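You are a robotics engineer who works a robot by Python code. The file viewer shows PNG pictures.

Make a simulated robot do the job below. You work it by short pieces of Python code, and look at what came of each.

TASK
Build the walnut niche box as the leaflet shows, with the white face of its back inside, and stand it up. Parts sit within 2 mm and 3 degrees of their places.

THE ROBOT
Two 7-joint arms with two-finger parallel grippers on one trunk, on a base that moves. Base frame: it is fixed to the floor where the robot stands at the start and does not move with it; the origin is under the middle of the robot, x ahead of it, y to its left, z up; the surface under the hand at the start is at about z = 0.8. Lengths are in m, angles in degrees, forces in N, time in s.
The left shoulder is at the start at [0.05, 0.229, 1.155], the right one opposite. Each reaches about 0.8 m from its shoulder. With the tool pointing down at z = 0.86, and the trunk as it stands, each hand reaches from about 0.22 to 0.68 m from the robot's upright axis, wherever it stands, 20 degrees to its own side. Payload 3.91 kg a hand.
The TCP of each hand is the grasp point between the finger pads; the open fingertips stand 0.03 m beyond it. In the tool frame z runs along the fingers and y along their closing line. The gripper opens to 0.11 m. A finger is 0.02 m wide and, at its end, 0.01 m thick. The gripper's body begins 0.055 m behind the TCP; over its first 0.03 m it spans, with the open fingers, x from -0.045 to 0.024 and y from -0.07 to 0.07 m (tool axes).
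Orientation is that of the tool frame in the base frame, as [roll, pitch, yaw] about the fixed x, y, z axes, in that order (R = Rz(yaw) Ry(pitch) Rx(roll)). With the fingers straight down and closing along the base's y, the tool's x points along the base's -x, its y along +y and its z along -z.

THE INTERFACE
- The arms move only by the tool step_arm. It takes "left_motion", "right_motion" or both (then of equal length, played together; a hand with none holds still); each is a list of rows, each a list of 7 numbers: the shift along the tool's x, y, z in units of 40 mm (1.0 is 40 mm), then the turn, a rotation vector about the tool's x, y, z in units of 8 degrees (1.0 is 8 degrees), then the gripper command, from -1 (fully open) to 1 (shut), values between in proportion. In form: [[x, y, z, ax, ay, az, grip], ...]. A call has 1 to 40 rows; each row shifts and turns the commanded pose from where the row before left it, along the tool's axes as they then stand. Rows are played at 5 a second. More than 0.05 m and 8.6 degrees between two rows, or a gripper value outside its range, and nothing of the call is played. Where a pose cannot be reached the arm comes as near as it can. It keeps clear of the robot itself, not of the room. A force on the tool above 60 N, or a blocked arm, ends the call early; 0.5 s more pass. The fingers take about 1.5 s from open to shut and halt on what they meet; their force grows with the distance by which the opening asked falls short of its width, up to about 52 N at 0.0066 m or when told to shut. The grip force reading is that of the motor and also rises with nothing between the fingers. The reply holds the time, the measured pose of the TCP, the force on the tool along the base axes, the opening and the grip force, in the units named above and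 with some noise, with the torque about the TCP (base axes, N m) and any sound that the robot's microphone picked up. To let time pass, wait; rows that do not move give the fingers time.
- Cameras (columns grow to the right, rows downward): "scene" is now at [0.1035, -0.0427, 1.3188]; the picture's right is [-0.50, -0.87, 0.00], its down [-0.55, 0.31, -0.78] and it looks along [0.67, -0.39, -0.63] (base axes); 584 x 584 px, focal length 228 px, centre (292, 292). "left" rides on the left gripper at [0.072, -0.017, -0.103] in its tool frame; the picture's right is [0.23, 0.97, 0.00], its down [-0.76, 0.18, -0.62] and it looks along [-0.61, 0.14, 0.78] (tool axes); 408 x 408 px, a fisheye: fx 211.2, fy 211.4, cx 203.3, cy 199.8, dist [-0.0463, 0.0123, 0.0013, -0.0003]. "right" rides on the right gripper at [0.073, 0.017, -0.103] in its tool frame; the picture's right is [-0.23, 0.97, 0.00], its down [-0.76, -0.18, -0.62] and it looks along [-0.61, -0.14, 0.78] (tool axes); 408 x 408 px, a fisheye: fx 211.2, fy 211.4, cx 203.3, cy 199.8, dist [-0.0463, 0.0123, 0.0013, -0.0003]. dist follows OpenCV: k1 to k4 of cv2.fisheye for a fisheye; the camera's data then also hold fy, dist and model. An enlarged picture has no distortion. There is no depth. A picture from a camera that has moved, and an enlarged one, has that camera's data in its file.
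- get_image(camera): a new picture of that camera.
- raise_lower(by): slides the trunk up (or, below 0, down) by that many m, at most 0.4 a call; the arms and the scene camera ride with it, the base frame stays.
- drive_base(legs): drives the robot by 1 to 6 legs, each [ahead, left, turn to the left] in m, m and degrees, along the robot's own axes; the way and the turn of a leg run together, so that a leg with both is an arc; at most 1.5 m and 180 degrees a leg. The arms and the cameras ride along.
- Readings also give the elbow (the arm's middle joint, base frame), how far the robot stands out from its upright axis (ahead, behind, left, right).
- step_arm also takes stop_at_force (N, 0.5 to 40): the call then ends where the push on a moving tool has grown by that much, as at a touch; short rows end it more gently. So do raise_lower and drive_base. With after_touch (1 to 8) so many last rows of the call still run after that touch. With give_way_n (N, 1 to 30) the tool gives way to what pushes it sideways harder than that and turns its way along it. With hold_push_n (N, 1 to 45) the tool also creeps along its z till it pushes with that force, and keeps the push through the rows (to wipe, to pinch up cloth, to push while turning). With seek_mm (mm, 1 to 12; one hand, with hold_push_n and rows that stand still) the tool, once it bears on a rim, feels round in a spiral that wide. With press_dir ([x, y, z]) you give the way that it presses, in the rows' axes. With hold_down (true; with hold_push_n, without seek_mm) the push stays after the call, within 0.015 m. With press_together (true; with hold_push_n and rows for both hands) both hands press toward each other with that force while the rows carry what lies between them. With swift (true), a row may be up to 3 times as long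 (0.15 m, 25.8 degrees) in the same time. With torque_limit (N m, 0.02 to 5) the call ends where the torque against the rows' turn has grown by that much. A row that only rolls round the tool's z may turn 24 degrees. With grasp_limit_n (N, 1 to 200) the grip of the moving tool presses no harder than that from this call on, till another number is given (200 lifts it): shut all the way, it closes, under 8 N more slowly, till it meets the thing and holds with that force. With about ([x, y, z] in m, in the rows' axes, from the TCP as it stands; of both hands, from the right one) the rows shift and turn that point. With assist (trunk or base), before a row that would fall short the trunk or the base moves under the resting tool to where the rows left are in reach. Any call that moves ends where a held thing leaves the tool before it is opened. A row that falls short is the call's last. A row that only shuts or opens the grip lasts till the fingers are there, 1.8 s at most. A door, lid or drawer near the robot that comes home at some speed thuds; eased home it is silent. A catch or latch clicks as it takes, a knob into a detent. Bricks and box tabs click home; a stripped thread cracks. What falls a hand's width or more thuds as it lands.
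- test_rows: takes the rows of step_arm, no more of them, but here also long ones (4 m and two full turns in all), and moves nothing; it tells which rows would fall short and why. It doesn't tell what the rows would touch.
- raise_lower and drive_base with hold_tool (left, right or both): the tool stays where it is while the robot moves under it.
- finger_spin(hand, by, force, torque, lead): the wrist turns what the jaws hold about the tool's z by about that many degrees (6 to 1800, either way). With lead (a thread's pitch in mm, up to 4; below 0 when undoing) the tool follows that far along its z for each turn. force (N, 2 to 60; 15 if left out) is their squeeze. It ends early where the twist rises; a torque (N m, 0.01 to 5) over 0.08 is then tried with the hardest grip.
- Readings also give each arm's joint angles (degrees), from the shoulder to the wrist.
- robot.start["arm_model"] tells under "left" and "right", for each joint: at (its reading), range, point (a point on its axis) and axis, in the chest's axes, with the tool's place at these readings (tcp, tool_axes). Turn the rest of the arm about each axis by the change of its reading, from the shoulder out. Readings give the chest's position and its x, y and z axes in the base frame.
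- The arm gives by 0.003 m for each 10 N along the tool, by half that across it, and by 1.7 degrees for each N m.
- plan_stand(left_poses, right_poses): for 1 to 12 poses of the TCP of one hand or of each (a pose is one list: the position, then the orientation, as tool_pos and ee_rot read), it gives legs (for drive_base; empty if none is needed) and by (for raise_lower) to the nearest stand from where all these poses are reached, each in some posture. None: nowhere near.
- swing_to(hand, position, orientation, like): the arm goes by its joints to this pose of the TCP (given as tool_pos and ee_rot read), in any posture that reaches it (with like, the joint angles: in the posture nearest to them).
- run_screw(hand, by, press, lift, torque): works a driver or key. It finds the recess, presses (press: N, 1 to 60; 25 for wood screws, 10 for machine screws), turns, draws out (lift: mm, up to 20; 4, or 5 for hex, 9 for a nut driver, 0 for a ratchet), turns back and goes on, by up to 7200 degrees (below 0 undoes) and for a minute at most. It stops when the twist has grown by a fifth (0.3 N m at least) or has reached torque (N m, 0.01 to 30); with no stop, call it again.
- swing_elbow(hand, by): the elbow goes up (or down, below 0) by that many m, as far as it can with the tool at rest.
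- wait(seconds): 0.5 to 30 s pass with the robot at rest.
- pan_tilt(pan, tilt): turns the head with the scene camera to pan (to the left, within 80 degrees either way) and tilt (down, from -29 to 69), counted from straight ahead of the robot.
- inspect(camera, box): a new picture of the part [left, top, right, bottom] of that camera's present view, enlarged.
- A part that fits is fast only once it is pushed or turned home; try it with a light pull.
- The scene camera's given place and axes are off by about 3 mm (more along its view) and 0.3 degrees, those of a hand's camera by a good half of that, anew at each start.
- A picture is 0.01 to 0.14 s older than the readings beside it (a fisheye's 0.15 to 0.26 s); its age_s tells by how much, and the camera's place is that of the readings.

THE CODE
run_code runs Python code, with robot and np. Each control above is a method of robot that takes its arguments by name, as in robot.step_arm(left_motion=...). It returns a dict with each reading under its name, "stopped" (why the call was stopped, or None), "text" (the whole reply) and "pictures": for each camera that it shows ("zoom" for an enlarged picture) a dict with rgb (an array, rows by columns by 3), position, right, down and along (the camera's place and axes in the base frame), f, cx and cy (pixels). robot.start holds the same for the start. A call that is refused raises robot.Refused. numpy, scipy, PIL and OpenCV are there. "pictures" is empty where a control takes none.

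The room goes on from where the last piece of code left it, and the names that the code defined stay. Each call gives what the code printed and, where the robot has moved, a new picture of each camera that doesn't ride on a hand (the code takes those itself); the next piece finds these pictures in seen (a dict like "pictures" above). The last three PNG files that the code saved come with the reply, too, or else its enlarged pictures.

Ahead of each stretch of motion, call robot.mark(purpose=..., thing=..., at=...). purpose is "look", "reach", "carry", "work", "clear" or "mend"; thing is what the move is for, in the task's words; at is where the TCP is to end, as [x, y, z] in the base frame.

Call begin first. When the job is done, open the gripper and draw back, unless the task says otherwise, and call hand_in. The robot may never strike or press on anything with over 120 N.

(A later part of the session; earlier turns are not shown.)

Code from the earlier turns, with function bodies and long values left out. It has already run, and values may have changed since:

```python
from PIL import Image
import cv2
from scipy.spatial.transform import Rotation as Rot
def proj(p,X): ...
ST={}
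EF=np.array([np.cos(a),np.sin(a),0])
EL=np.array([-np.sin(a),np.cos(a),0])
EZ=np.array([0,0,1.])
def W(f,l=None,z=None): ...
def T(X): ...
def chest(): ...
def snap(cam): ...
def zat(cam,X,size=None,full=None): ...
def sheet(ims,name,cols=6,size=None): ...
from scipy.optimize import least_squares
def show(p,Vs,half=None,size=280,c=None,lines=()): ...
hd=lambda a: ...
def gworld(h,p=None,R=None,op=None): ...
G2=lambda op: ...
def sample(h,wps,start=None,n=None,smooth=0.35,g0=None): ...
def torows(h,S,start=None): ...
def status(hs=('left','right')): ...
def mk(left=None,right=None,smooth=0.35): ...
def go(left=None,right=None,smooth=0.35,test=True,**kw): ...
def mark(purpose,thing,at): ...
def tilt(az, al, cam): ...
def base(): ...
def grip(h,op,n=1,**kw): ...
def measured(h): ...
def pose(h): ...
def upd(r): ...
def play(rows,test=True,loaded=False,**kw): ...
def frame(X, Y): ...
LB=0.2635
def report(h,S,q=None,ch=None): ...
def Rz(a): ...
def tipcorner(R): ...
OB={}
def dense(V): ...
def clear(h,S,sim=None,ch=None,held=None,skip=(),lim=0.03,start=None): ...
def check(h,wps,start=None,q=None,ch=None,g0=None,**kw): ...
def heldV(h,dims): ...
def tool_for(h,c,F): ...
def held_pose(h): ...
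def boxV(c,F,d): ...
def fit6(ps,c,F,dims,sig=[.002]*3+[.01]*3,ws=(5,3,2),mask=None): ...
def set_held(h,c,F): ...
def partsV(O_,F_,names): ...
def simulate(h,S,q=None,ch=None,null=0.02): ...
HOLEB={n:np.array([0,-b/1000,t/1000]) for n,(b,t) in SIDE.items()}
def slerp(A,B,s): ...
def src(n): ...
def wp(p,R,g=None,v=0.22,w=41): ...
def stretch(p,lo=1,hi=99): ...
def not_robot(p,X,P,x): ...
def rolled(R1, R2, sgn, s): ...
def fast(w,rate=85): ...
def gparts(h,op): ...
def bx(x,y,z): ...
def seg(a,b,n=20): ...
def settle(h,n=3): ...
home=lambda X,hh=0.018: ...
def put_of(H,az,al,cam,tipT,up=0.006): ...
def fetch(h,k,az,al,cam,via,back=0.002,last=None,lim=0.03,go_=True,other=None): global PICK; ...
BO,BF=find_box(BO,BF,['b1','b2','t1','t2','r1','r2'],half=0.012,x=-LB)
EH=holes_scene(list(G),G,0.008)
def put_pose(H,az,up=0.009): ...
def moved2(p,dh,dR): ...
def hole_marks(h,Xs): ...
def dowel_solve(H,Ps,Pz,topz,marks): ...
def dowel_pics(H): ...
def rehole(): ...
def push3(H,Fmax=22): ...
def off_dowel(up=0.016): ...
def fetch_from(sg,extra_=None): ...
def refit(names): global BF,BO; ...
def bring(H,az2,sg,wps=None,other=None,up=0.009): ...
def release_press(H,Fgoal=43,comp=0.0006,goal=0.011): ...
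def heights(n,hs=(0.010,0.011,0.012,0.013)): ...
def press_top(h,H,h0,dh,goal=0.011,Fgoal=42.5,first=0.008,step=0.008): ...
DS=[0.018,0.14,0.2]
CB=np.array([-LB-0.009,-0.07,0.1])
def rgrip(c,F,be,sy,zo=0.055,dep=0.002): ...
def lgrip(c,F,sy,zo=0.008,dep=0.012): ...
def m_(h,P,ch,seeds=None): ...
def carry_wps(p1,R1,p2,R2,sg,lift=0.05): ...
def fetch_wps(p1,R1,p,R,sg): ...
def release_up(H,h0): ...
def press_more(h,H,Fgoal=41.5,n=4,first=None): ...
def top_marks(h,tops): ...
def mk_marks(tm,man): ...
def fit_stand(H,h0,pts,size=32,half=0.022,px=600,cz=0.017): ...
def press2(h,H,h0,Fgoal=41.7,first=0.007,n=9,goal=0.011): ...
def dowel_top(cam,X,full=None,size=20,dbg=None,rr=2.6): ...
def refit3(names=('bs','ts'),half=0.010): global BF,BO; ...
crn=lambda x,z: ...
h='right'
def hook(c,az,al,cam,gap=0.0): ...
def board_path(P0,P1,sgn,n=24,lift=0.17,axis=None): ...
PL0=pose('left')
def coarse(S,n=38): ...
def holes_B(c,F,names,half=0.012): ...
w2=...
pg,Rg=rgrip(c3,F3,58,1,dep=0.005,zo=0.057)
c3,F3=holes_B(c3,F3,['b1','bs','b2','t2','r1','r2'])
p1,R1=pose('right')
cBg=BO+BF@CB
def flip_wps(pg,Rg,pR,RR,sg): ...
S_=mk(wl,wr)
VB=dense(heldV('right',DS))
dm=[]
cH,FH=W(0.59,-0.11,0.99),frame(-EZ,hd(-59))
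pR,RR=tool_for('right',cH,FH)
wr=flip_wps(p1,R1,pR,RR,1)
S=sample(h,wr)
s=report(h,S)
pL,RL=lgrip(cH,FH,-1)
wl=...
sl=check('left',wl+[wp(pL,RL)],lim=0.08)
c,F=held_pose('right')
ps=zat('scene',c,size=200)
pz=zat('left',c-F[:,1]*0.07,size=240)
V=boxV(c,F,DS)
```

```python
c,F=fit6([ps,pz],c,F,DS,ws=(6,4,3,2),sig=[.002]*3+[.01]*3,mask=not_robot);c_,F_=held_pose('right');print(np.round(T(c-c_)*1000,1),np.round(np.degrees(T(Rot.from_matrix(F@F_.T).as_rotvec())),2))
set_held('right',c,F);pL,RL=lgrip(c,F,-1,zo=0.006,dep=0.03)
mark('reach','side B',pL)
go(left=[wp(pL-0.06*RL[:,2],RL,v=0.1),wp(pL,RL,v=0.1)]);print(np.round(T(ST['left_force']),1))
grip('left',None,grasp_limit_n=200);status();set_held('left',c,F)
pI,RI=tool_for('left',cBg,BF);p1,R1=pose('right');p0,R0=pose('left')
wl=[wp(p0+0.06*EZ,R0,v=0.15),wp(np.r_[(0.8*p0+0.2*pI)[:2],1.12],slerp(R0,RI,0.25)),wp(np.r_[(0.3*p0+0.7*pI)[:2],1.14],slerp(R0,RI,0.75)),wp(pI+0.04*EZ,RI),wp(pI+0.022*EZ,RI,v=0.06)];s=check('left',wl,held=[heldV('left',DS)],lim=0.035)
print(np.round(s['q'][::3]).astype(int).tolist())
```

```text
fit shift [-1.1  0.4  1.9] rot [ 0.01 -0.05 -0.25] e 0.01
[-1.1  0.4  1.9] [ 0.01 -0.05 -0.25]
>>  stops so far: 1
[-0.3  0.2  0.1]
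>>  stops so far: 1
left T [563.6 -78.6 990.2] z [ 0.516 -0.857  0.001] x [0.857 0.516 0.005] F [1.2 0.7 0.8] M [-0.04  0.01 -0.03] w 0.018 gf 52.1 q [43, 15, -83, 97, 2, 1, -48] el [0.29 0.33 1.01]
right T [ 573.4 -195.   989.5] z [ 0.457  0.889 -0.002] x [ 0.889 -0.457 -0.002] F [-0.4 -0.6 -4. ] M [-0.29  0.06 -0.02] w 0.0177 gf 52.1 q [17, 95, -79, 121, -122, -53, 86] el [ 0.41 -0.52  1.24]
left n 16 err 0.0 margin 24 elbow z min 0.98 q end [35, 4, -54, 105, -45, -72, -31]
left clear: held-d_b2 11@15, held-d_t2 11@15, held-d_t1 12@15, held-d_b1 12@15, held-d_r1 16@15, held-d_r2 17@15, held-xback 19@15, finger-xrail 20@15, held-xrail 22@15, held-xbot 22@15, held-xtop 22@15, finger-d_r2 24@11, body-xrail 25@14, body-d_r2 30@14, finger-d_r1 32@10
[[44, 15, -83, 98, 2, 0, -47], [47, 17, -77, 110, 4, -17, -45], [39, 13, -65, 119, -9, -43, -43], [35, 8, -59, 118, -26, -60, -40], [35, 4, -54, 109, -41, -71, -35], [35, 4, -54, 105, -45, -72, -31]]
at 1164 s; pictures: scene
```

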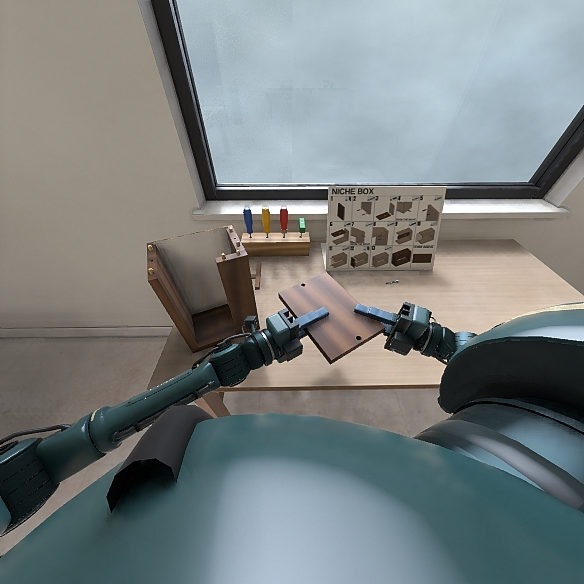

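```python
def ppose(y,z,az,al,dz=0.0):
    R=tilt(az,al,1);return bx(-LB-0.018,y,z)+dz*EZ-tipcorner(R),R
pP,RP=ppose(-0.055,0.186,58,50,0.04)
wr=[wp(p1-0.075*R1[:,2],R1,v=0.15)]+fast([wp(p1-0.085*R1[:,2]+0.06*EZ+0.03*EF,slerp(R1,RP,0.25)),wp(W(0.65,-0.19,1.14),slerp(R1,RP,0.65),1.0),wp(W(0.70,-0.08,1.18),RP)],50)
Sr=sample('right',wr,g0=G2(0.045));s=report('right',Sr);print(np.round(s['q'][::3]).astype(int).tolist());clear('right',Sr,s,lim=0.06)
for (y,z) in((-0.055,0.186),(-0.12,0.186),(-0.07,0.014),(-0.03,0.1)):
    s2=simulate('right',sample('right',[wp(*ppose(y,z,58,50,0.03)),wp(*ppose(y,z,58,50))],start=Sr[-1][:2]),s['q'][-1],chest());print(y,z,round(s2['err']*1000,1),round(s2['margin']),np.round(s2['q'][-1]).astype(int).tolist())
wl=[wp(p0+0.06*EZ,R0,v=0.15),wp(np.r_[(0.8*p0+0.2*pI)[:2],1.12],slerp(R0,RI,0.25)),wp(np.r_[(0.3*p0+0.7*pI)[:2],1.14],slerp(R0,RI,0.75)),wp(pI+0.04*EZ,RI),wp(pI+0.021*EZ,RI,v=0.06)]
Sl=[(p0,R0,1.0)]*4+sample('left',wl);n=max(len(Sl),len(Sr));Sl+=[Sl[-1]]*(n-len(Sl));Sr+=[Sr[-1]]*(n-len(Sr))
VB=dense(heldV('left',DS));dm=[]
for (pl_,Rl_,gl),(pr_,Rr_,gr) in zip(Sl,Sr):
    G=np.vstack([pr_+dense(V)@Rr_.T for V in gparts('right',0.055*(1-gr))]);dm.append(np.linalg.norm((pl_+VB@Rl_.T)[:,None]-G[None],axis=2).min())
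print(np.round(np.array(dm)*1000));print(robot.test_rows(left_motion=torows('left',Sl),right_motion=torows('right',Sr))['text'])
```

```text
right n 14 err 0.0 margin 0 elbow z min 1.24 q end [-15, 147, 0, 119, -145, -13, 92]
[[16, 96, -79, 120, -123, -55, 87], [13, 105, -83, 118, -130, -65, 88], [15, 120, -65, 124, -137, -48, 88], [4, 128, -30, 125, -146, -28, 94], [-13, 144, -2, 120, -146, -14, 93]]
right clear: all > 60
-0.055 0.186 135.1 0 [-59, 147, 50, 100, -100, 21, 43]
-0.12 0.186 35.7 0 [-54, 141, 49, 115, -118, 26, 62]
-0.07 0.014 253.6 0 [-66, 147, 70, 98, -121, 42, 68]
-0.03 0.1 144.7 0 [-66, 147, 65, 91, -108, 32, 48]
[ 12.  15.  16.  18.  31.  37.  24.  17.  16.  19.  12.   8.  12.  31.  61.  91. 114. 124. 128. 130.]
every row is in reach
at 1164 s; pictures: scene
```

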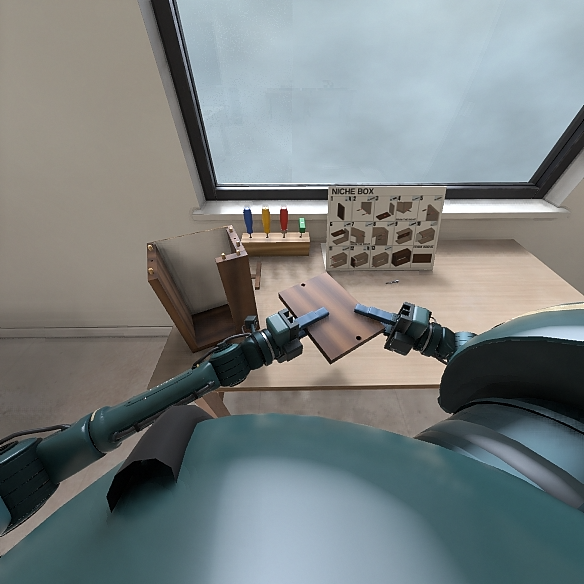

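```python
RP=tilt(58,50,1);pPre=W(0.71,-0.06,1.17)
for via,az,al in((W(0.72,-0.28,0.98),20,70),(W(0.78,-0.26,0.97),20,70),(W(0.78,-0.26,0.97),0,80),(W(0.78,-0.26,1.0),30,80),(W(0.82,-0.22,0.98),30,70),(W(0.75,-0.3,0.93),0,70)):
    Rv=tilt(az,al,1)
    wr=[wp(p1-0.075*R1[:,2],R1,v=0.15)]+fast([wp(0.6*(p1-0.085*R1[:,2])+0.4*via-0.02*EL,slerp(R1,Rv,0.4)),wp(via,Rv,1.0),wp(pPre,RP)],50)
    Sr=sample('right',wr,g0=G2(0.045));s=simulate('right',Sr,None,chest());s2=simulate('right',sample('right',[wp(*ppose(-0.055,0.186,58,50,0.03)),wp(*ppose(-0.055,0.186,58,50))],start=Sr[-1][:2]),s['q'][-1],chest())
    print(np.round(T(via),2),az,al,'err',round(max(s['err'],s2['err'])*1000,1),'m',round(s['margin']),'q2 max',s['q'][:,1].max().round(),np.round(s['q'][-1]).astype(int).tolist(),np.round(s2['q'][-1]).astype(int).tolist())
```

```text
[ 0.72 -0.28  0.98] 20 70 err 0.0 m 2 q2 max 108.0 [53, 59, -32, 117, 76, -71, -170] [67, 35, -55, 99, 58, -65, -161]
[ 0.78 -0.26  0.97] 20 70 err 0.0 m 4 q2 max 105.0 [73, 68, -58, 117, 82, -58, -168] [78, 39, -70, 99, 63, -57, -155]
[ 0.78 -0.26  0.97] 0 80 err 0.0 m 4 q2 max 106.0 [75, 69, -60, 117, 82, -57, -168] [79, 40, -72, 99, 64, -56, -155]
[ 0.78 -0.26  1.  ] 30 80 err 0.0 m 4 q2 max 104.0 [69, 67, -52, 117, 81, -60, -168] [75, 39, -66, 99, 62, -59, -157]
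[ 0.82 -0.22  0.98] 30 70 err 0.0 m 6 q2 max 103.0 [115, 70, -107, 117, 90, -43, -166] [104, 40, -105, 99, 73, -38, -145]
[ 0.75 -0.3   0.93] 0 70 err 0.0 m 4 q2 max 106.0 [68, 67, -52, 117, 81, -60, -168] [75, 39, -66, 99, 62, -59, -157]
at 1164 s; pictures: none, as the robot has not moved
```

```python
RP=tilt(40,52,1);pPre=W(0.75,-0.08,1.15);via=W(0.79,-0.27,0.98);Rv=tilt(15,72,1);pb=p1-0.07*R1[:,2]
wr=[wp(pb,R1,v=0.15)]+fast([wp(W(0.63,-0.30,0.97),slerp(R1,Rv,0.4)),wp(via,Rv,1.0),wp(pPre,RP)],50)
Sr=sample('right',wr,g0=G2(0.045));s=report('right',Sr);print(np.round(s['q'][::3]).astype(int).tolist());clear('right',Sr,s,lim=0.06)
for (y,z,az) in((-0.055,0.186,40),(-0.12,0.186,40),(-0.07,0.014,55),(-0.03,0.1,50)):
    s2=simulate('right',sample('right',[wp(*ppose(y,z,az,52,0.03)),wp(*ppose(y,z,az,52))],start=Sr[-1][:2]),s['q'][-1],chest());print(y,z,round(s2['err']*1000,1),round(s2['margin']),np.round(s2['q'][-1]).astype(int).tolist())
Sl=[(p0,R0,1.0)]*4+sample('left',wl);n=max(len(Sl),len(Sr));Sl+=[Sl[-1]]*(n-len(Sl));Sr+=[Sr[-1]]*(n-len(Sr))
VB=dense(heldV('left',DS));dm=[]
for (pl_,Rl_,gl),(pr_,Rr_,gr) in zip(Sl,Sr):
    G=np.vstack([pr_+dense(V)@Rr_.T for V in gparts('right',0.055*(1-gr))]);dm.append(np.linalg.norm((pl_+VB@Rl_.T)[:,None]-G[None],axis=2).min())
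print(np.round(np.array(dm)*1000));print(robot.test_rows(left_motion=torows('left',Sl),right_motion=torows('right',Sr))['text'])
```

```text
right n 20 err 0.0 margin 24 elbow z min 1.19 q end [70, 67, -59, 117, 62, -59, -147]
[[16, 96, -79, 120, -123, -54, 87], [13, 102, -83, 117, -126, -63, 85], [18, 104, -79, 114, -115, -45, 64], [28, 98, -74, 115, -76, -25, 8], [31, 86, -64, 111, -27, -31, -63], [49, 83, -62, 120, 27, -35, -118], [68, 69, -59, 118, 60, -57, -145]]
right clear: all > 60
-0.055 0.186 0.0 27 [76, 35, -70, 105, 43, -69, -129]
-0.12 0.186 0.0 23 [74, 40, -70, 120, 41, -76, -122]
-0.07 0.014 0.0 26 [80, 13, -76, 92, 44, -64, -132]
-0.03 0.1 0.0 26 [79, 23, -73, 92, 47, -62, -138]
[ 12.  15.  16.  26.  37.  60.  79.  96. 117. 133. 148. 167. 182. 184. 182. 177. 167. 153. 144. 142.]
every row is in reach
at 1164 s; pictures: scene
```

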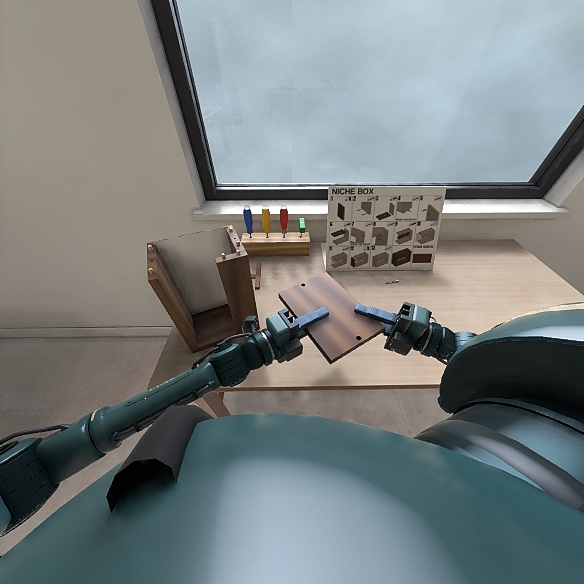

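```python
o=refit3(('bs','ts'));BO0,BF0=BO.copy(),BF.copy()
mark('clear','side B',pb);grip('right',0.045)
mark('carry','side B',pI+0.021*EZ);r=play({'left':torows('left',Sl),'right':torows('right',Sr)},swift=True,loaded=True);upd(robot.wait(seconds=1.0));settle('left');settle('right');status();print('off',np.round(T(pose('left')[0]-pI)*1000,1))
c,F=held_pose('left');ps=zat('scene',c,size=140);pz=snap('left');V=boxV(c,F,DS);DV=[home(EH[n],0.011) for n in EH]
sheet([show(ps,[V]+DV,half=ps['rgb'].shape[0]/2,size=750,c=[ps['rgb'].shape[0]/2]*2),cv2.resize(pz['rgb'],(750,750),interpolation=cv2.INTER_CUBIC)],'a.png')
```

```text
refit ['bs', 'ts'] err 0.2 turn -0.01 shift [-0.   0.1  0. ]
>>  stops so far: 1
>>  stops so far: 1
left T [ 665.7  164.5 1111. ] z [ 0.915  0.404 -0.007] x [-0.404  0.915  0.   ] F [-0.1  0.4 -3.5] M [-0.06  0.11  0.03] w 0.018 gf 52.1 q [30, 1, -50, 105, -48, -68, -35] el [0.28 0.25 0.97]
right T [ 750.2  -78.2 1153. ] z [ 0.608  0.509 -0.61 ] x [0.467 0.392 0.793] F [-0.3 -0.5 -0.2] M [-0.02  0.   -0.02] w 0.0001 gf 38.9 q [72, 68, -62, 117, 62, -58, -146] el [ 0.52 -0.44  1.2 ]
off [ 1.8 -0.1 20.7]
at 1170 s; pictures: scene, a.png
```

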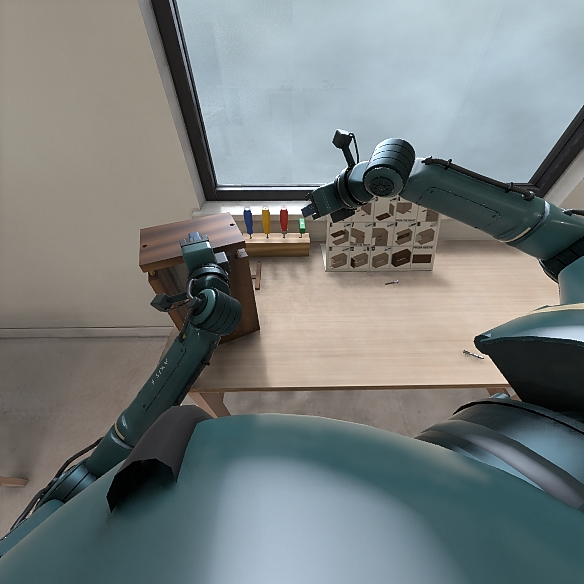

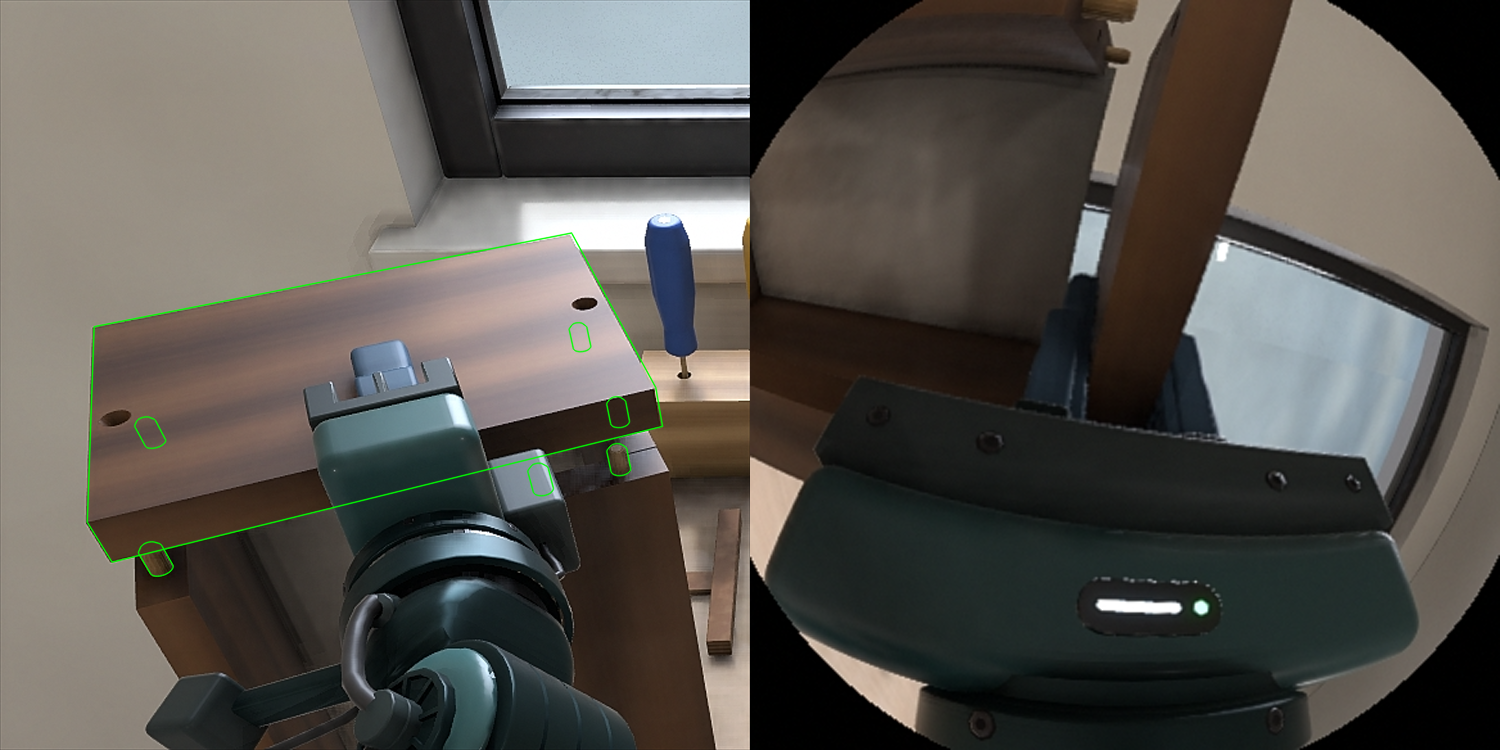

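```python
fs,fl,fr=snap('scene'),snap('left'),snap('right')
def view(cam,X,size,full,Vs=(),px=700,lines=()):
    q=zat(cam,X,size=size,full=full);N=q['rgb'].shape[0];return q,show(stretch(q),list(Vs),half=N/2,size=px,c=[N/2-0.5]*2,lines=list(lines))
PV=partsV(BO,BF,['bot','top','rail']);DH={'t1':.0103,'t2':.0116,'r2':.011,'r1':.0106,'b1':.0103,'b2':.011};DV=[home(EH[n],DH[n]) for n in EH]
qr,i1=view('right',bx(-LB-0.015,-0.07,0.2),150,fr);ql,i2=view('left',bx(-LB-0.012,-0.06,0.02),110,fl)
_,i3=view('right',bx(-LB-0.015,-0.07,0.2),150,fr,[V]+DV+PV);_,i4=view('left',bx(-LB-0.012,-0.06,0.02),110,fl,[V]+DV+PV)
sheet([i1,i2,i3,i4],'a.png',cols=2)
Image.fromarray(cv2.resize(fr['rgb'],(612,612),interpolation=cv2.INTER_CUBIC)).save('b.png')
```

```text
at 1170 s; pictures: a.png, b.png
```

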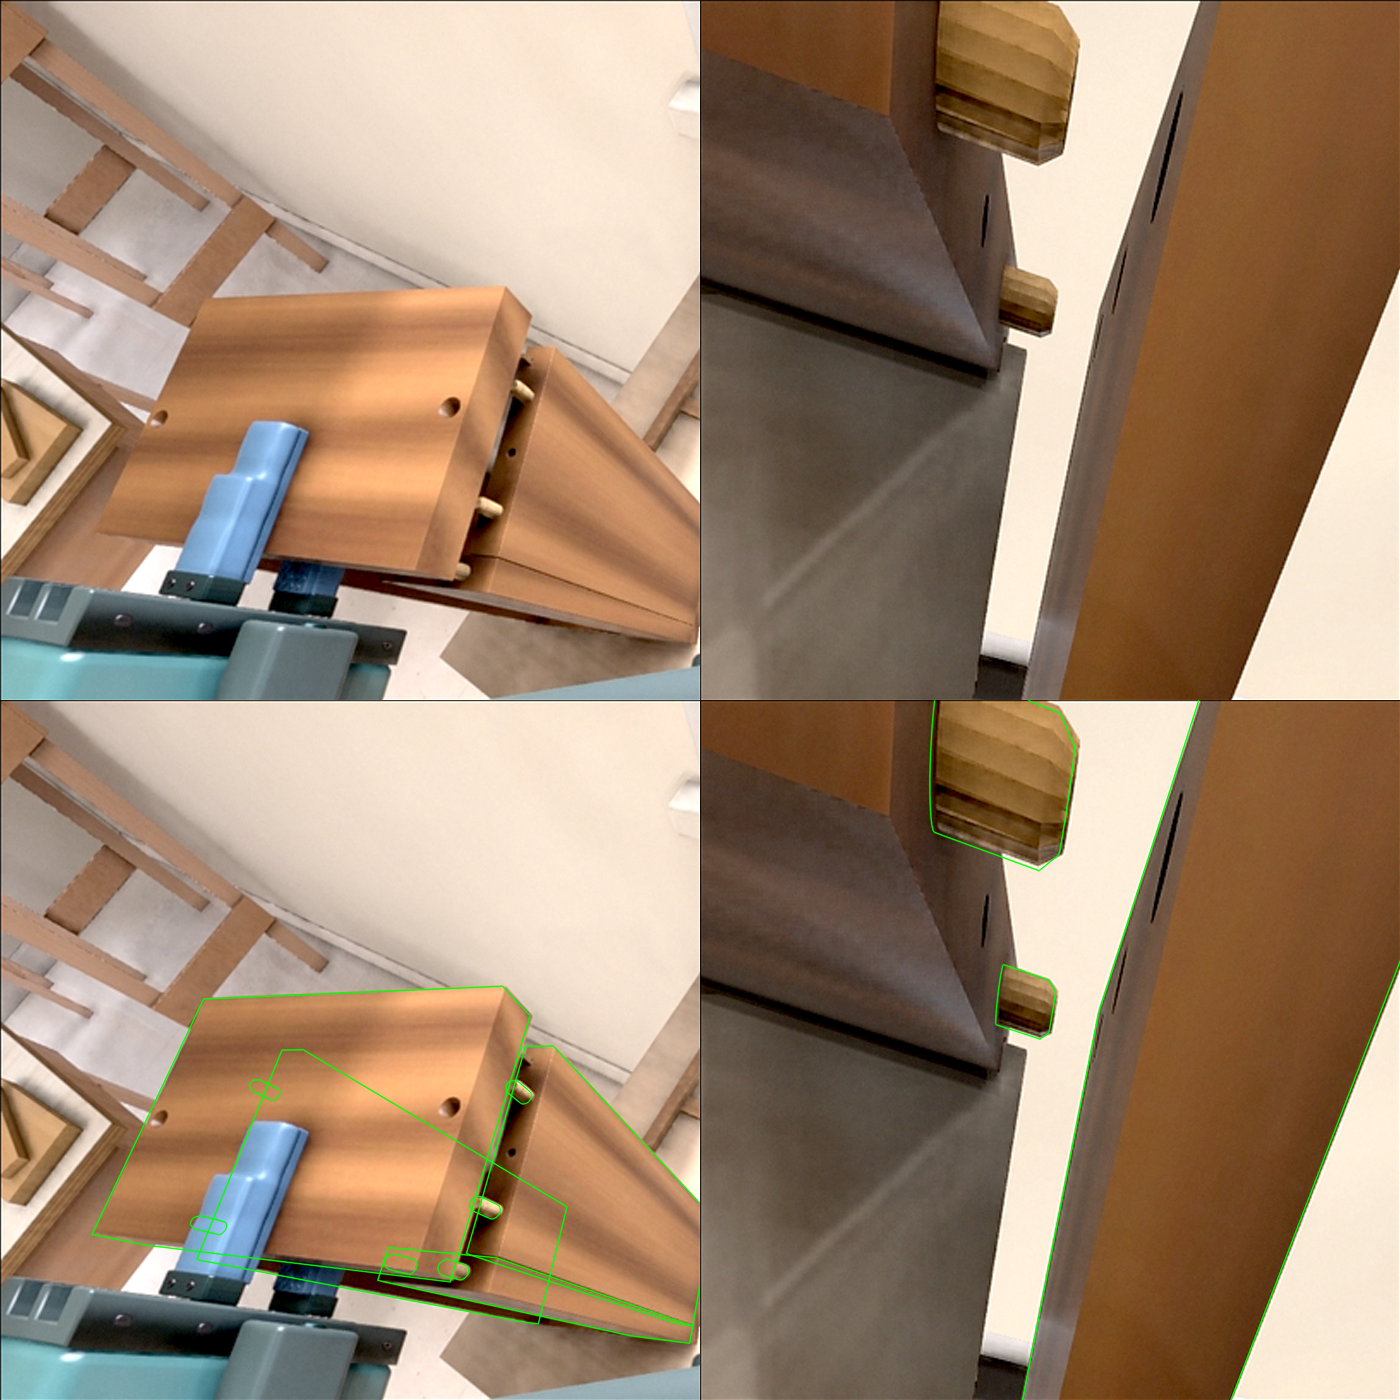

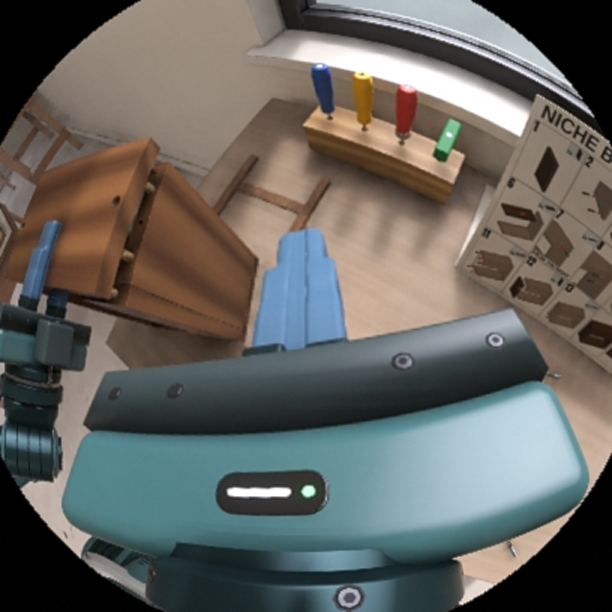

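```python
Z={}
Z['r1'],a1=view('right',bx(-LB-0.018,-0.03,0.195),68,fr);Z['r2'],a2=view('right',bx(-LB-0.018,-0.11,0.195),68,fr)
Z['s1'],a3=view('scene',bx(-LB-0.018,-0.11,0.19),50,fs);Z['s2'],a4=view('scene',bx(-LB-0.018,-0.11,0.01),50,fs)
sheet([a1,a2,a3,a4],'a.png',cols=2)
Z['s3'],a5=view('scene',bx(-LB-0.039,-0.03,0.195),40,fs);Z['s4'],a6=view('scene',bx(-LB-0.039,-0.035,0.005),40,fs);sheet([a5,a6],'b.png',cols=2);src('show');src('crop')
```

```text
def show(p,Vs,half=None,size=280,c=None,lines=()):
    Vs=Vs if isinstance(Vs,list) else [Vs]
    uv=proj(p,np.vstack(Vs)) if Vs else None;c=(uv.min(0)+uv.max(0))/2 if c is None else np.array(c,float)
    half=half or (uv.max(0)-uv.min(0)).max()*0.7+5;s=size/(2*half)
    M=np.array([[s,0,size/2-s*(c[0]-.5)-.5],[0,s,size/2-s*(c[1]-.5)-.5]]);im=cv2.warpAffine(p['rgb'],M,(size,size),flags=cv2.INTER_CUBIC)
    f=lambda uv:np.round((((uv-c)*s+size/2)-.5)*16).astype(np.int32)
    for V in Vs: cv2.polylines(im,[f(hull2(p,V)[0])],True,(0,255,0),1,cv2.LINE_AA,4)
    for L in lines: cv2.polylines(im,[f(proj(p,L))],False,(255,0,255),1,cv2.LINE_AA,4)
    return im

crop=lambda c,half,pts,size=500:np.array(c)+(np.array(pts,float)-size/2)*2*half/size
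at 1170 s; pictures: a.png, b.png
```

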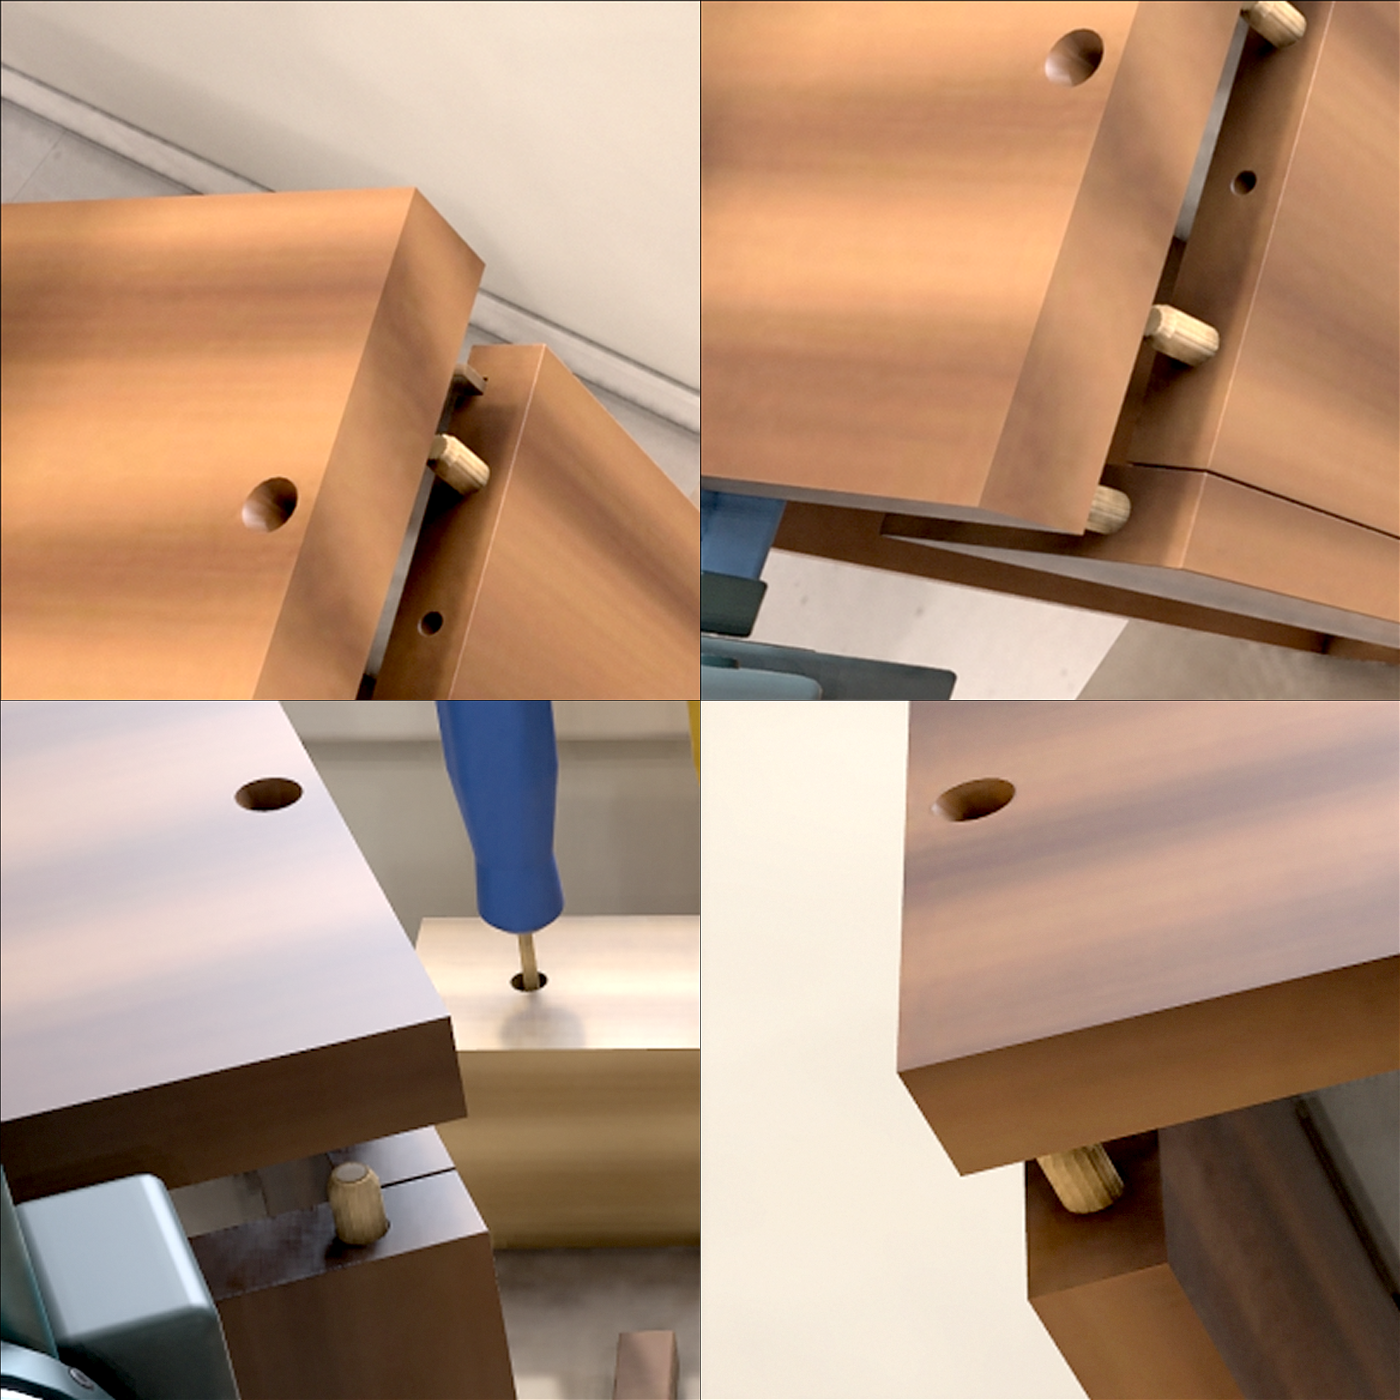

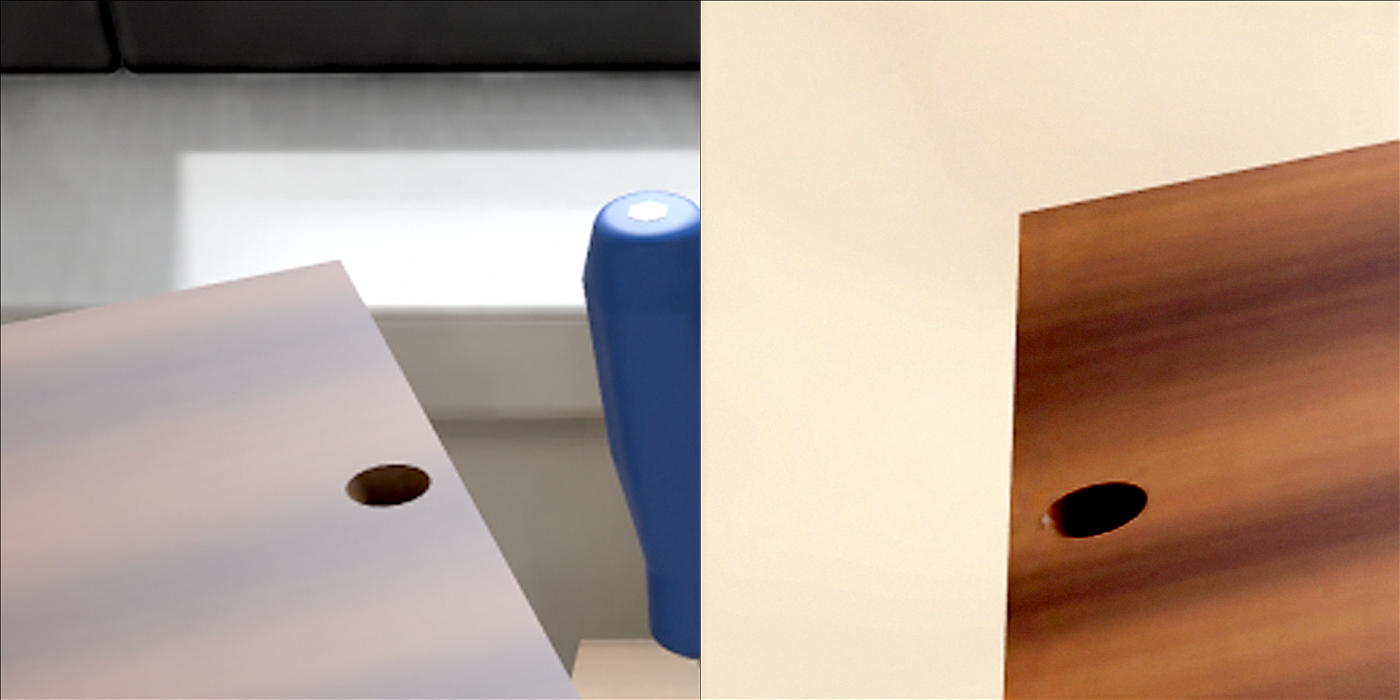

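```python
def px_(q,uv,px=700):
    N=q['rgb'].shape[0];return N/2-0.5+(np.array(uv,float)+0.5-px/2)*N/px
def bundle(obs,c,F,sigB=(0.002,0.01)):
    # obs: (cam, picture, 'B' or 'X', point in the box's axes as assembled, pixel in the 700 px tile, sd mm)
    cams=['scene','left','right'];sg=np.r_[[sigB[0]]*3,[sigB[1]]*3,0.0005,0.0005,0.0004,0.001,0.001,0.003,[0.0005]*3,[0.001]*3,[0.0012]*3,[0.005]*3,[0.0012]*3,[0.005]*3]
    def parts(x):
        x=x*sg;return (c+x[:3],Rot.from_rotvec(x[3:6]).as_matrix()@F),(BO+x[6:9],Rot.from_rotvec(x[9:12]).as_matrix()@BF),x[12:].reshape(3,6)
    def res(x):
        (cb,Fb),(bo,bf),cm=parts(x);r=[x]
        for cam,q,k,P,uv,sd in obs:
            X=cb+Fb@(np.array(P)-CB) if k=='B' else bo+bf@np.array(P);d=cm[cams.index(cam)];X=q['position']+Rot.from_rotvec(-d[3:]).apply(X-q['position']-d[:3])
            r.append((proj(q,X)[0]-px_(q,uv))*np.linalg.norm(X-q['position'])/q['f']*1000/sd)
        return np.concatenate(r)
    s=least_squares(res,np.zeros(30),jac=lambda x:np.stack([(res(x+0.02*e)-res(x-0.02*e))/0.04 for e in np.eye(30)],1))
    def rel(x):
        (cb,Fb),(bo,bf),cm=parts(x);return np.concatenate([(bf.T@(cb+Fb@(HOLEB[n]+[-LB,0,0]-CB)-bo)-HOLEB[n]-[-LB,0,0])*[-1000,1000,1000] for n in('b1','b2','t1','r1')])
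    J=np.stack([(rel(s.x+0.02*e)-rel(s.x-0.02*e))/0.04 for e in np.eye(30)],1);sd=np.sqrt(np.diag(J@np.linalg.inv(s.jac.T@s.jac)@J.T))
    print('res',np.round(s.fun[30:],1));print('prior',np.round(s.x,1))
    for n,a,b in zip(('b1','b2','t1','r1'),rel(s.x).reshape(4,3),sd.reshape(4,3)): print(n,'gap,Y,Z',np.round(a,2),'+-',np.round(b,2))
    return parts(s.x)[:2]
xo,xi=-LB-0.018,-LB;Z['l']=ql
ob=[('right','r1','B',(xo,0,.2),(415,187),.25),('right','r1','B',(xi,0,.2),(485,264),.25),('right','r1','B',(xo,-.065,.191),(269.5,504),.2),('right','r1','X',(xi,0,.2),(545,344),.3),('right','r1','X',(xi,0,.182),(472,346),.3),('right','r1','X',(xi,-.065,.191),(430,623),.2),
('right','r2','B',(xo,-.14,.2),(279,507),.3),('right','r2','B',(xi,-.14,.2),(383,535),.25),('right','r2','B',(xo,-.065,.191),(374,57),.2),('right','r2','X',(xi,-.065,.191),(543.5,182.5),.2),('right','r2','X',(xi,-.14,.2),(482,569),.3),
('scene','s1','B',(xo,-.14,.2),(450,316),.2),('scene','s1','B',(xi,-.14,.2),(467,416),.2),('scene','s1','B',(xo,-.065,.191),(269,94.5),.15),('scene','s1','X',(xi,-.14,.2),(489,532),.25),('scene','s1','X',(xi-.0106,-.131,.1823),(349,472),.25),
('scene','s2','B',(xo,-.14,0),(197.5,372),.2),('scene','s2','B',(xi,-.14,0),(262,476),.2),('scene','s2','B',(xo,-.076,.009),(273,100),.2),('scene','s2','X',(xi,-.14,0),(328.5,600),.2),('scene','s2','X',(xi,-.14,.018),(468,563),.25),
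('scene','s3','B',(xo,0,.2),(341,260),.2),('scene','s4','B',(xo,0,0),(320,213),.2),
('left','l','B',(xi,-.12,.009),(467.5,158),.2),('left','l','B',(xi,-.076,.009),(420,280),.25),('left','l','B',(xi,-.032,.009),(398,338),.4),('left','l','X',(xi,-.076,.009),(285.5,221),.2),('left','l','X',(xi,-.14,.018),(189,117),.2),('left','l','X',(xi-.0103,-.032,.009),(354,310),.4)]
(cb,Fb),(bo,bf)=bundle([(a,Z[b],k,P,uv,sd) for a,b,k,P,uv,sd in ob],c,F)
print(np.round(T(cb-c)*1000,2),np.round(np.degrees(T(Rot.from_matrix(Fb@F.T).as_rotvec())),2),np.round(T(bo-BO)*1000,2))
```

```text
res [-0.2 -0.3 -0.1  0.2  0.3  0.8 -0.3 -0.4 -0.5 -1.   0.7  0.1 -0.8 -0.5 -0.  -0.5  0.4  0.8  0.5  0.1 -1.   0.   0.1 -0.4  0.5  0.7 -0.7 -0.1 -0.6  0.   1.4
  0.7 -0.3 -0.2 -0.4  0.1  1.3 -0.4 -0.3 -0.1  0.1  0.3 -0.9 -0.6  0.2  0.2 -0.3  0.1  0.2  0.5  0.6 -0.9 -0.8 -0.5  0.4 -0.   0.4  1.1]
prior [ 0.4  0.2 -0.2  0.2  0.1  0.2 -0.2 -0.1  0.2  0.1  0.2  0.3  0.3 -0.2  0.1 -0.2 -0.4 -0.1  0.2 -0.3 -0.4  0.2  0.1  0.  -0.5  0.8 -0.3  0.1 -0.4 -0.3]
b1 gap,Y,Z [19.66  2.97  0.97] +- [0.17 0.24 0.11]
b2 gap,Y,Z [20.13  2.98  0.32] +- [0.16 0.24 0.1 ]
t1 gap,Y,Z [20.    1.62  0.96] +- [0.17 0.16 0.11]
r1 gap,Y,Z [20.52  1.69  0.23] +- [0.16 0.15 0.1 ]
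[ 0.49  0.68 -0.42] [0.09 0.12 0.1 ] [-0.09 -0.09  0.08]
at 1170 s; pictures: none, as the robot has not moved
```

```python
BO,BF=bo-(bo[2]-BO[2])*EZ,Rz(np.degrees(Rot.from_matrix(bf@BF.T).as_rotvec()[2]))@BF;cBg=BO+BF@CB;set_held('left',cb-(bo[2]-BO[2])*EZ,Fb);pI,RI=tool_for('left',cBg,BF)
mark('carry','side B',pI)
go(left=[wp(pI+0.0165*EZ,RI,v=0.015,w=5),wp(pI+0.0135*EZ,RI,v=0.012)],smooth=0.2,loaded=True);upd(robot.wait(seconds=0.5));status(['left']);print(np.round(T(np.mean([measured('left')[0] for i in range(4)],0)-pI)*1000,1))
def looks(g):
    global fs,fl,fr
    fs,fl,fr=snap('scene'),snap('left'),snap('right');V=boxV(cBg+g*EZ,BF,DS);ims=[]
    for k,cam,X,sz,fu in(('r1','right',bx(-LB-0.012,-0.07,0.195),100,fr),('l','left',bx(-LB-0.008,-0.06,0.02),110,fl),('s1','scene',bx(-LB-0.012,-0.11,0.19),50,fs),('s2','scene',bx(-LB-0.012,-0.11,0.01),50,fs)):
        ln=[seg(bx(xi-g,y,z),bx(xi-g-0.018,y,z)) for y in(0,-.14) for z in(0,.2)]+[bx(xi,y,z)+np.array([-0.001*EZ,0.001*EZ]) for y in(0,-.14) for z in(0,.2)]
        Z[k],a=view(cam,X,sz,fu,[V],lines=ln);ims.append(a)
    sheet(ims,'a.png',cols=2)
looks(0.0135)
```

```text
>>  stops so far: 1
left T [ 663.4  163.8 1104.2] z [ 0.912  0.41  -0.001] x [-0.41   0.912  0.002] F [-0.6 -0.7 -3.8] M [-0.07  0.1  -0.02] w 0.018 gf 52.2 q [29, 1, -51, 104, -50, -67, -33] el [0.28 0.25 0.97]
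[-0.1 -0.4 11.7]
at 1172 s; pictures: scene, a.png
```

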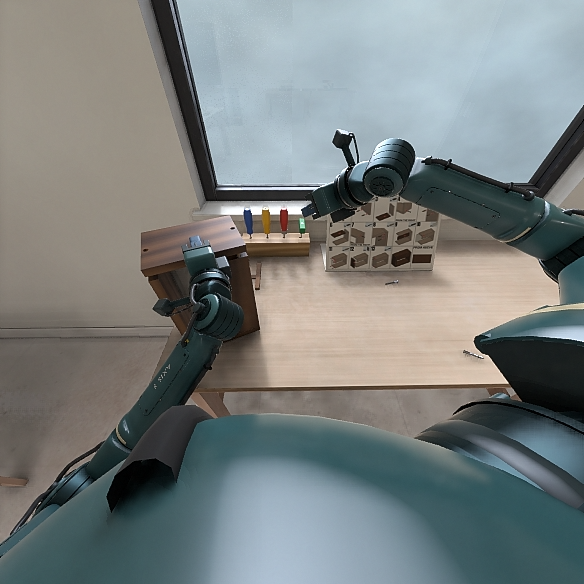

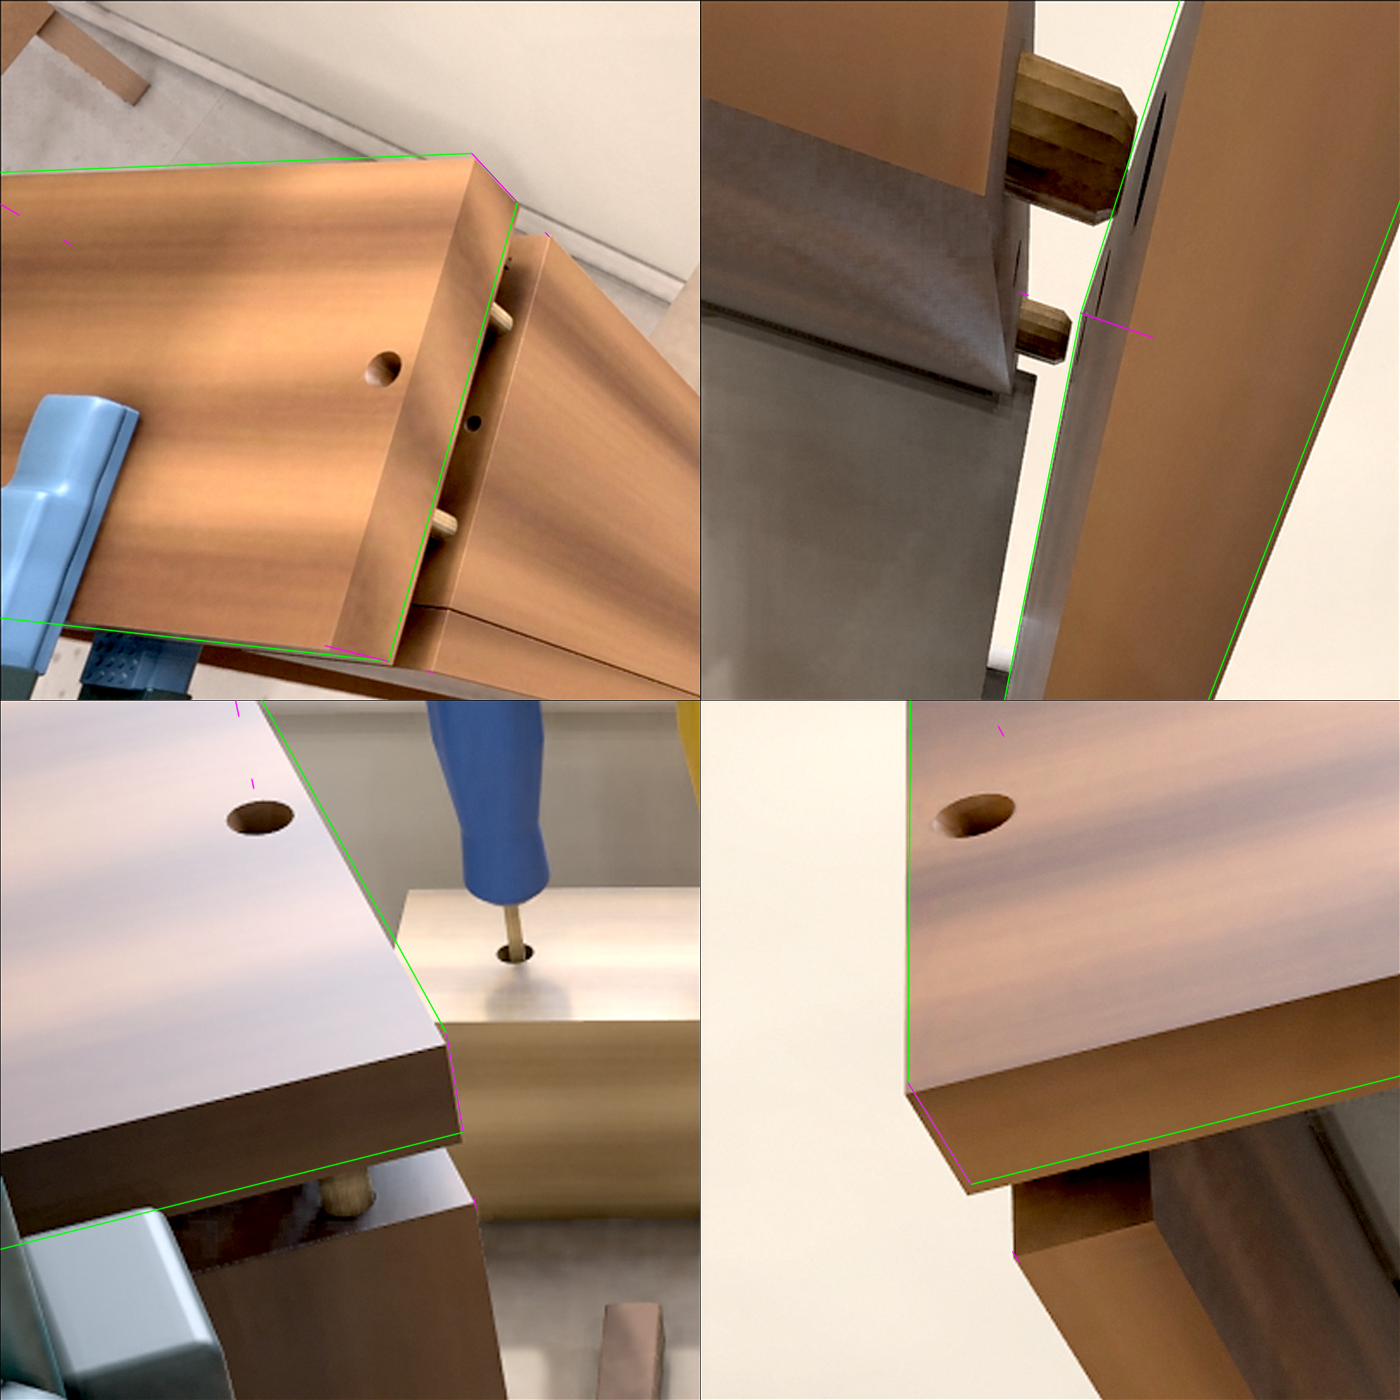

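```python
ob=[('right','r1','B',(xo,0,.2),(474,157),.35),('right','r1','B',(xi,0,.2),(519,205),.35),('right','r1','B',(xo,-.065,.191),(383,369),.25),('right','r1','X',(xi,0,.2),(549,235),.35),('right','r1','X',(xi,-.065,.191),(473,423),.25),
('right','r1','B',(xo,-.14,.2),(331,648),.4),('right','r1','B',(xi,-.14,.2),(393,664),.35),('right','r1','X',(xi,-.14,.2),(433,672),.35),
('scene','s1','B',(xo,-.14,.2),(445,344),.2),('scene','s1','B',(xi,-.14,.2),(461,442),.2),('scene','s1','B',(xo,-.065,.191),(260,117.5),.15),('scene','s1','X',(xi,-.14,.2),(475,502),.25),
('scene','s2','B',(xo,-.14,0),(205,394),.2),('scene','s2','B',(xi,-.14,0),(268,494),.2),('scene','s2','B',(xo,-.076,.009),(273,116),.2),('scene','s2','X',(xi,-.14,0),(314.5,556),.2),('scene','s2','X',(xi,-.14,.018),(453,521),.25),
('left','l','B',(xi,-.12,.009),(450.5,159),.2),('left','l','B',(xi,-.076,.009),(404,283),.25),('left','l','B',(xi,-.032,.009),(379,343),.4),('left','l','X',(xi,-.076,.009),(318,263),.2),('left','l','X',(xi,-.14,.018),(285,195),.2),('left','l','X',(xi-.0103,-.032,.009),(369,339),.4)]
(cb,Fb),(bo,bf)=bundle([(a,Z[b],k,P,uv,sd) for a,b,k,P,uv,sd in ob],cBg+0.012*EZ,BF,sigB=(0.001,0.004))
```

```text
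res [-0.2  0.4  0.1  0.8  0.3 -0.1  0.4 -1.3 -0.3  0.3 -0.4  0.7  0.1  0.  -0.1 -0.9 -0.3 -0.4  0.1  0.2 -0.7 -0.4 -0.2  0.8 -0.1 -0.4 -0.2  0.7  1.3 -1.  -0.4
  0.9  0.8 -0.2 -0.3  0.2 -1.   0.6  1.8 -2.  -0.3 -0.5  0.3 -0.2  0.1  1.9]
prior [-0.7  0.4  0.6  0.3 -0.5  0.1 -0.4 -0.2  0.4  0.3  0.3  0.1  0.5 -0.2 -0.2 -0.4 -0.2 -0.2  0.7  0.1 -1.2  0.1 -0.3  0.4 -0.2  0.5 -0.   0.3  0.2 -0.3]
b1 gap,Y,Z [12.64 -0.68 -0.66] +- [0.18 0.26 0.12]
b2 gap,Y,Z [12.45 -0.68 -0.65] +- [0.15 0.26 0.09]
t1 gap,Y,Z [12.47 -0.64 -0.66] +- [0.2  0.2  0.12]
r1 gap,Y,Z [12.27 -0.65 -0.64] +- [0.19 0.19 0.1 ]
at 1172 s; pictures: none, as the robot has not moved
```

```python
pc,Rc=pose('left');lat=0.00065*BF[:,1]+0.00065*BF[:,2];pI=pc+lat-0.0124*EZ;RI=Rc;F0L=T(ST['left_force']).copy()
mark('work','side B',pI)
go(left=[wp(pI+0.0120*EZ,RI,v=0.004),wp(pI+0.002*EZ,RI,v=0.01)],smooth=0.1,loaded=True,test=False)
def mL(n=4): return np.mean([measured('left')[0] for i in range(n)],0)
print('F',np.round(T(ST['left_force'])-F0L,1),'M',np.round(T(ST['left_wrist_torque']),2),'at',np.round(T(mL()-pI)*1000,1))
looks(0.009)
```

```text
>>  stops so far: 1
F [0.7 1.2 9.8] M [-0.22  0.21 -0.16] at [-0.4 -0.9  6.3]
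at 1174 s; pictures: scene, a.png
```

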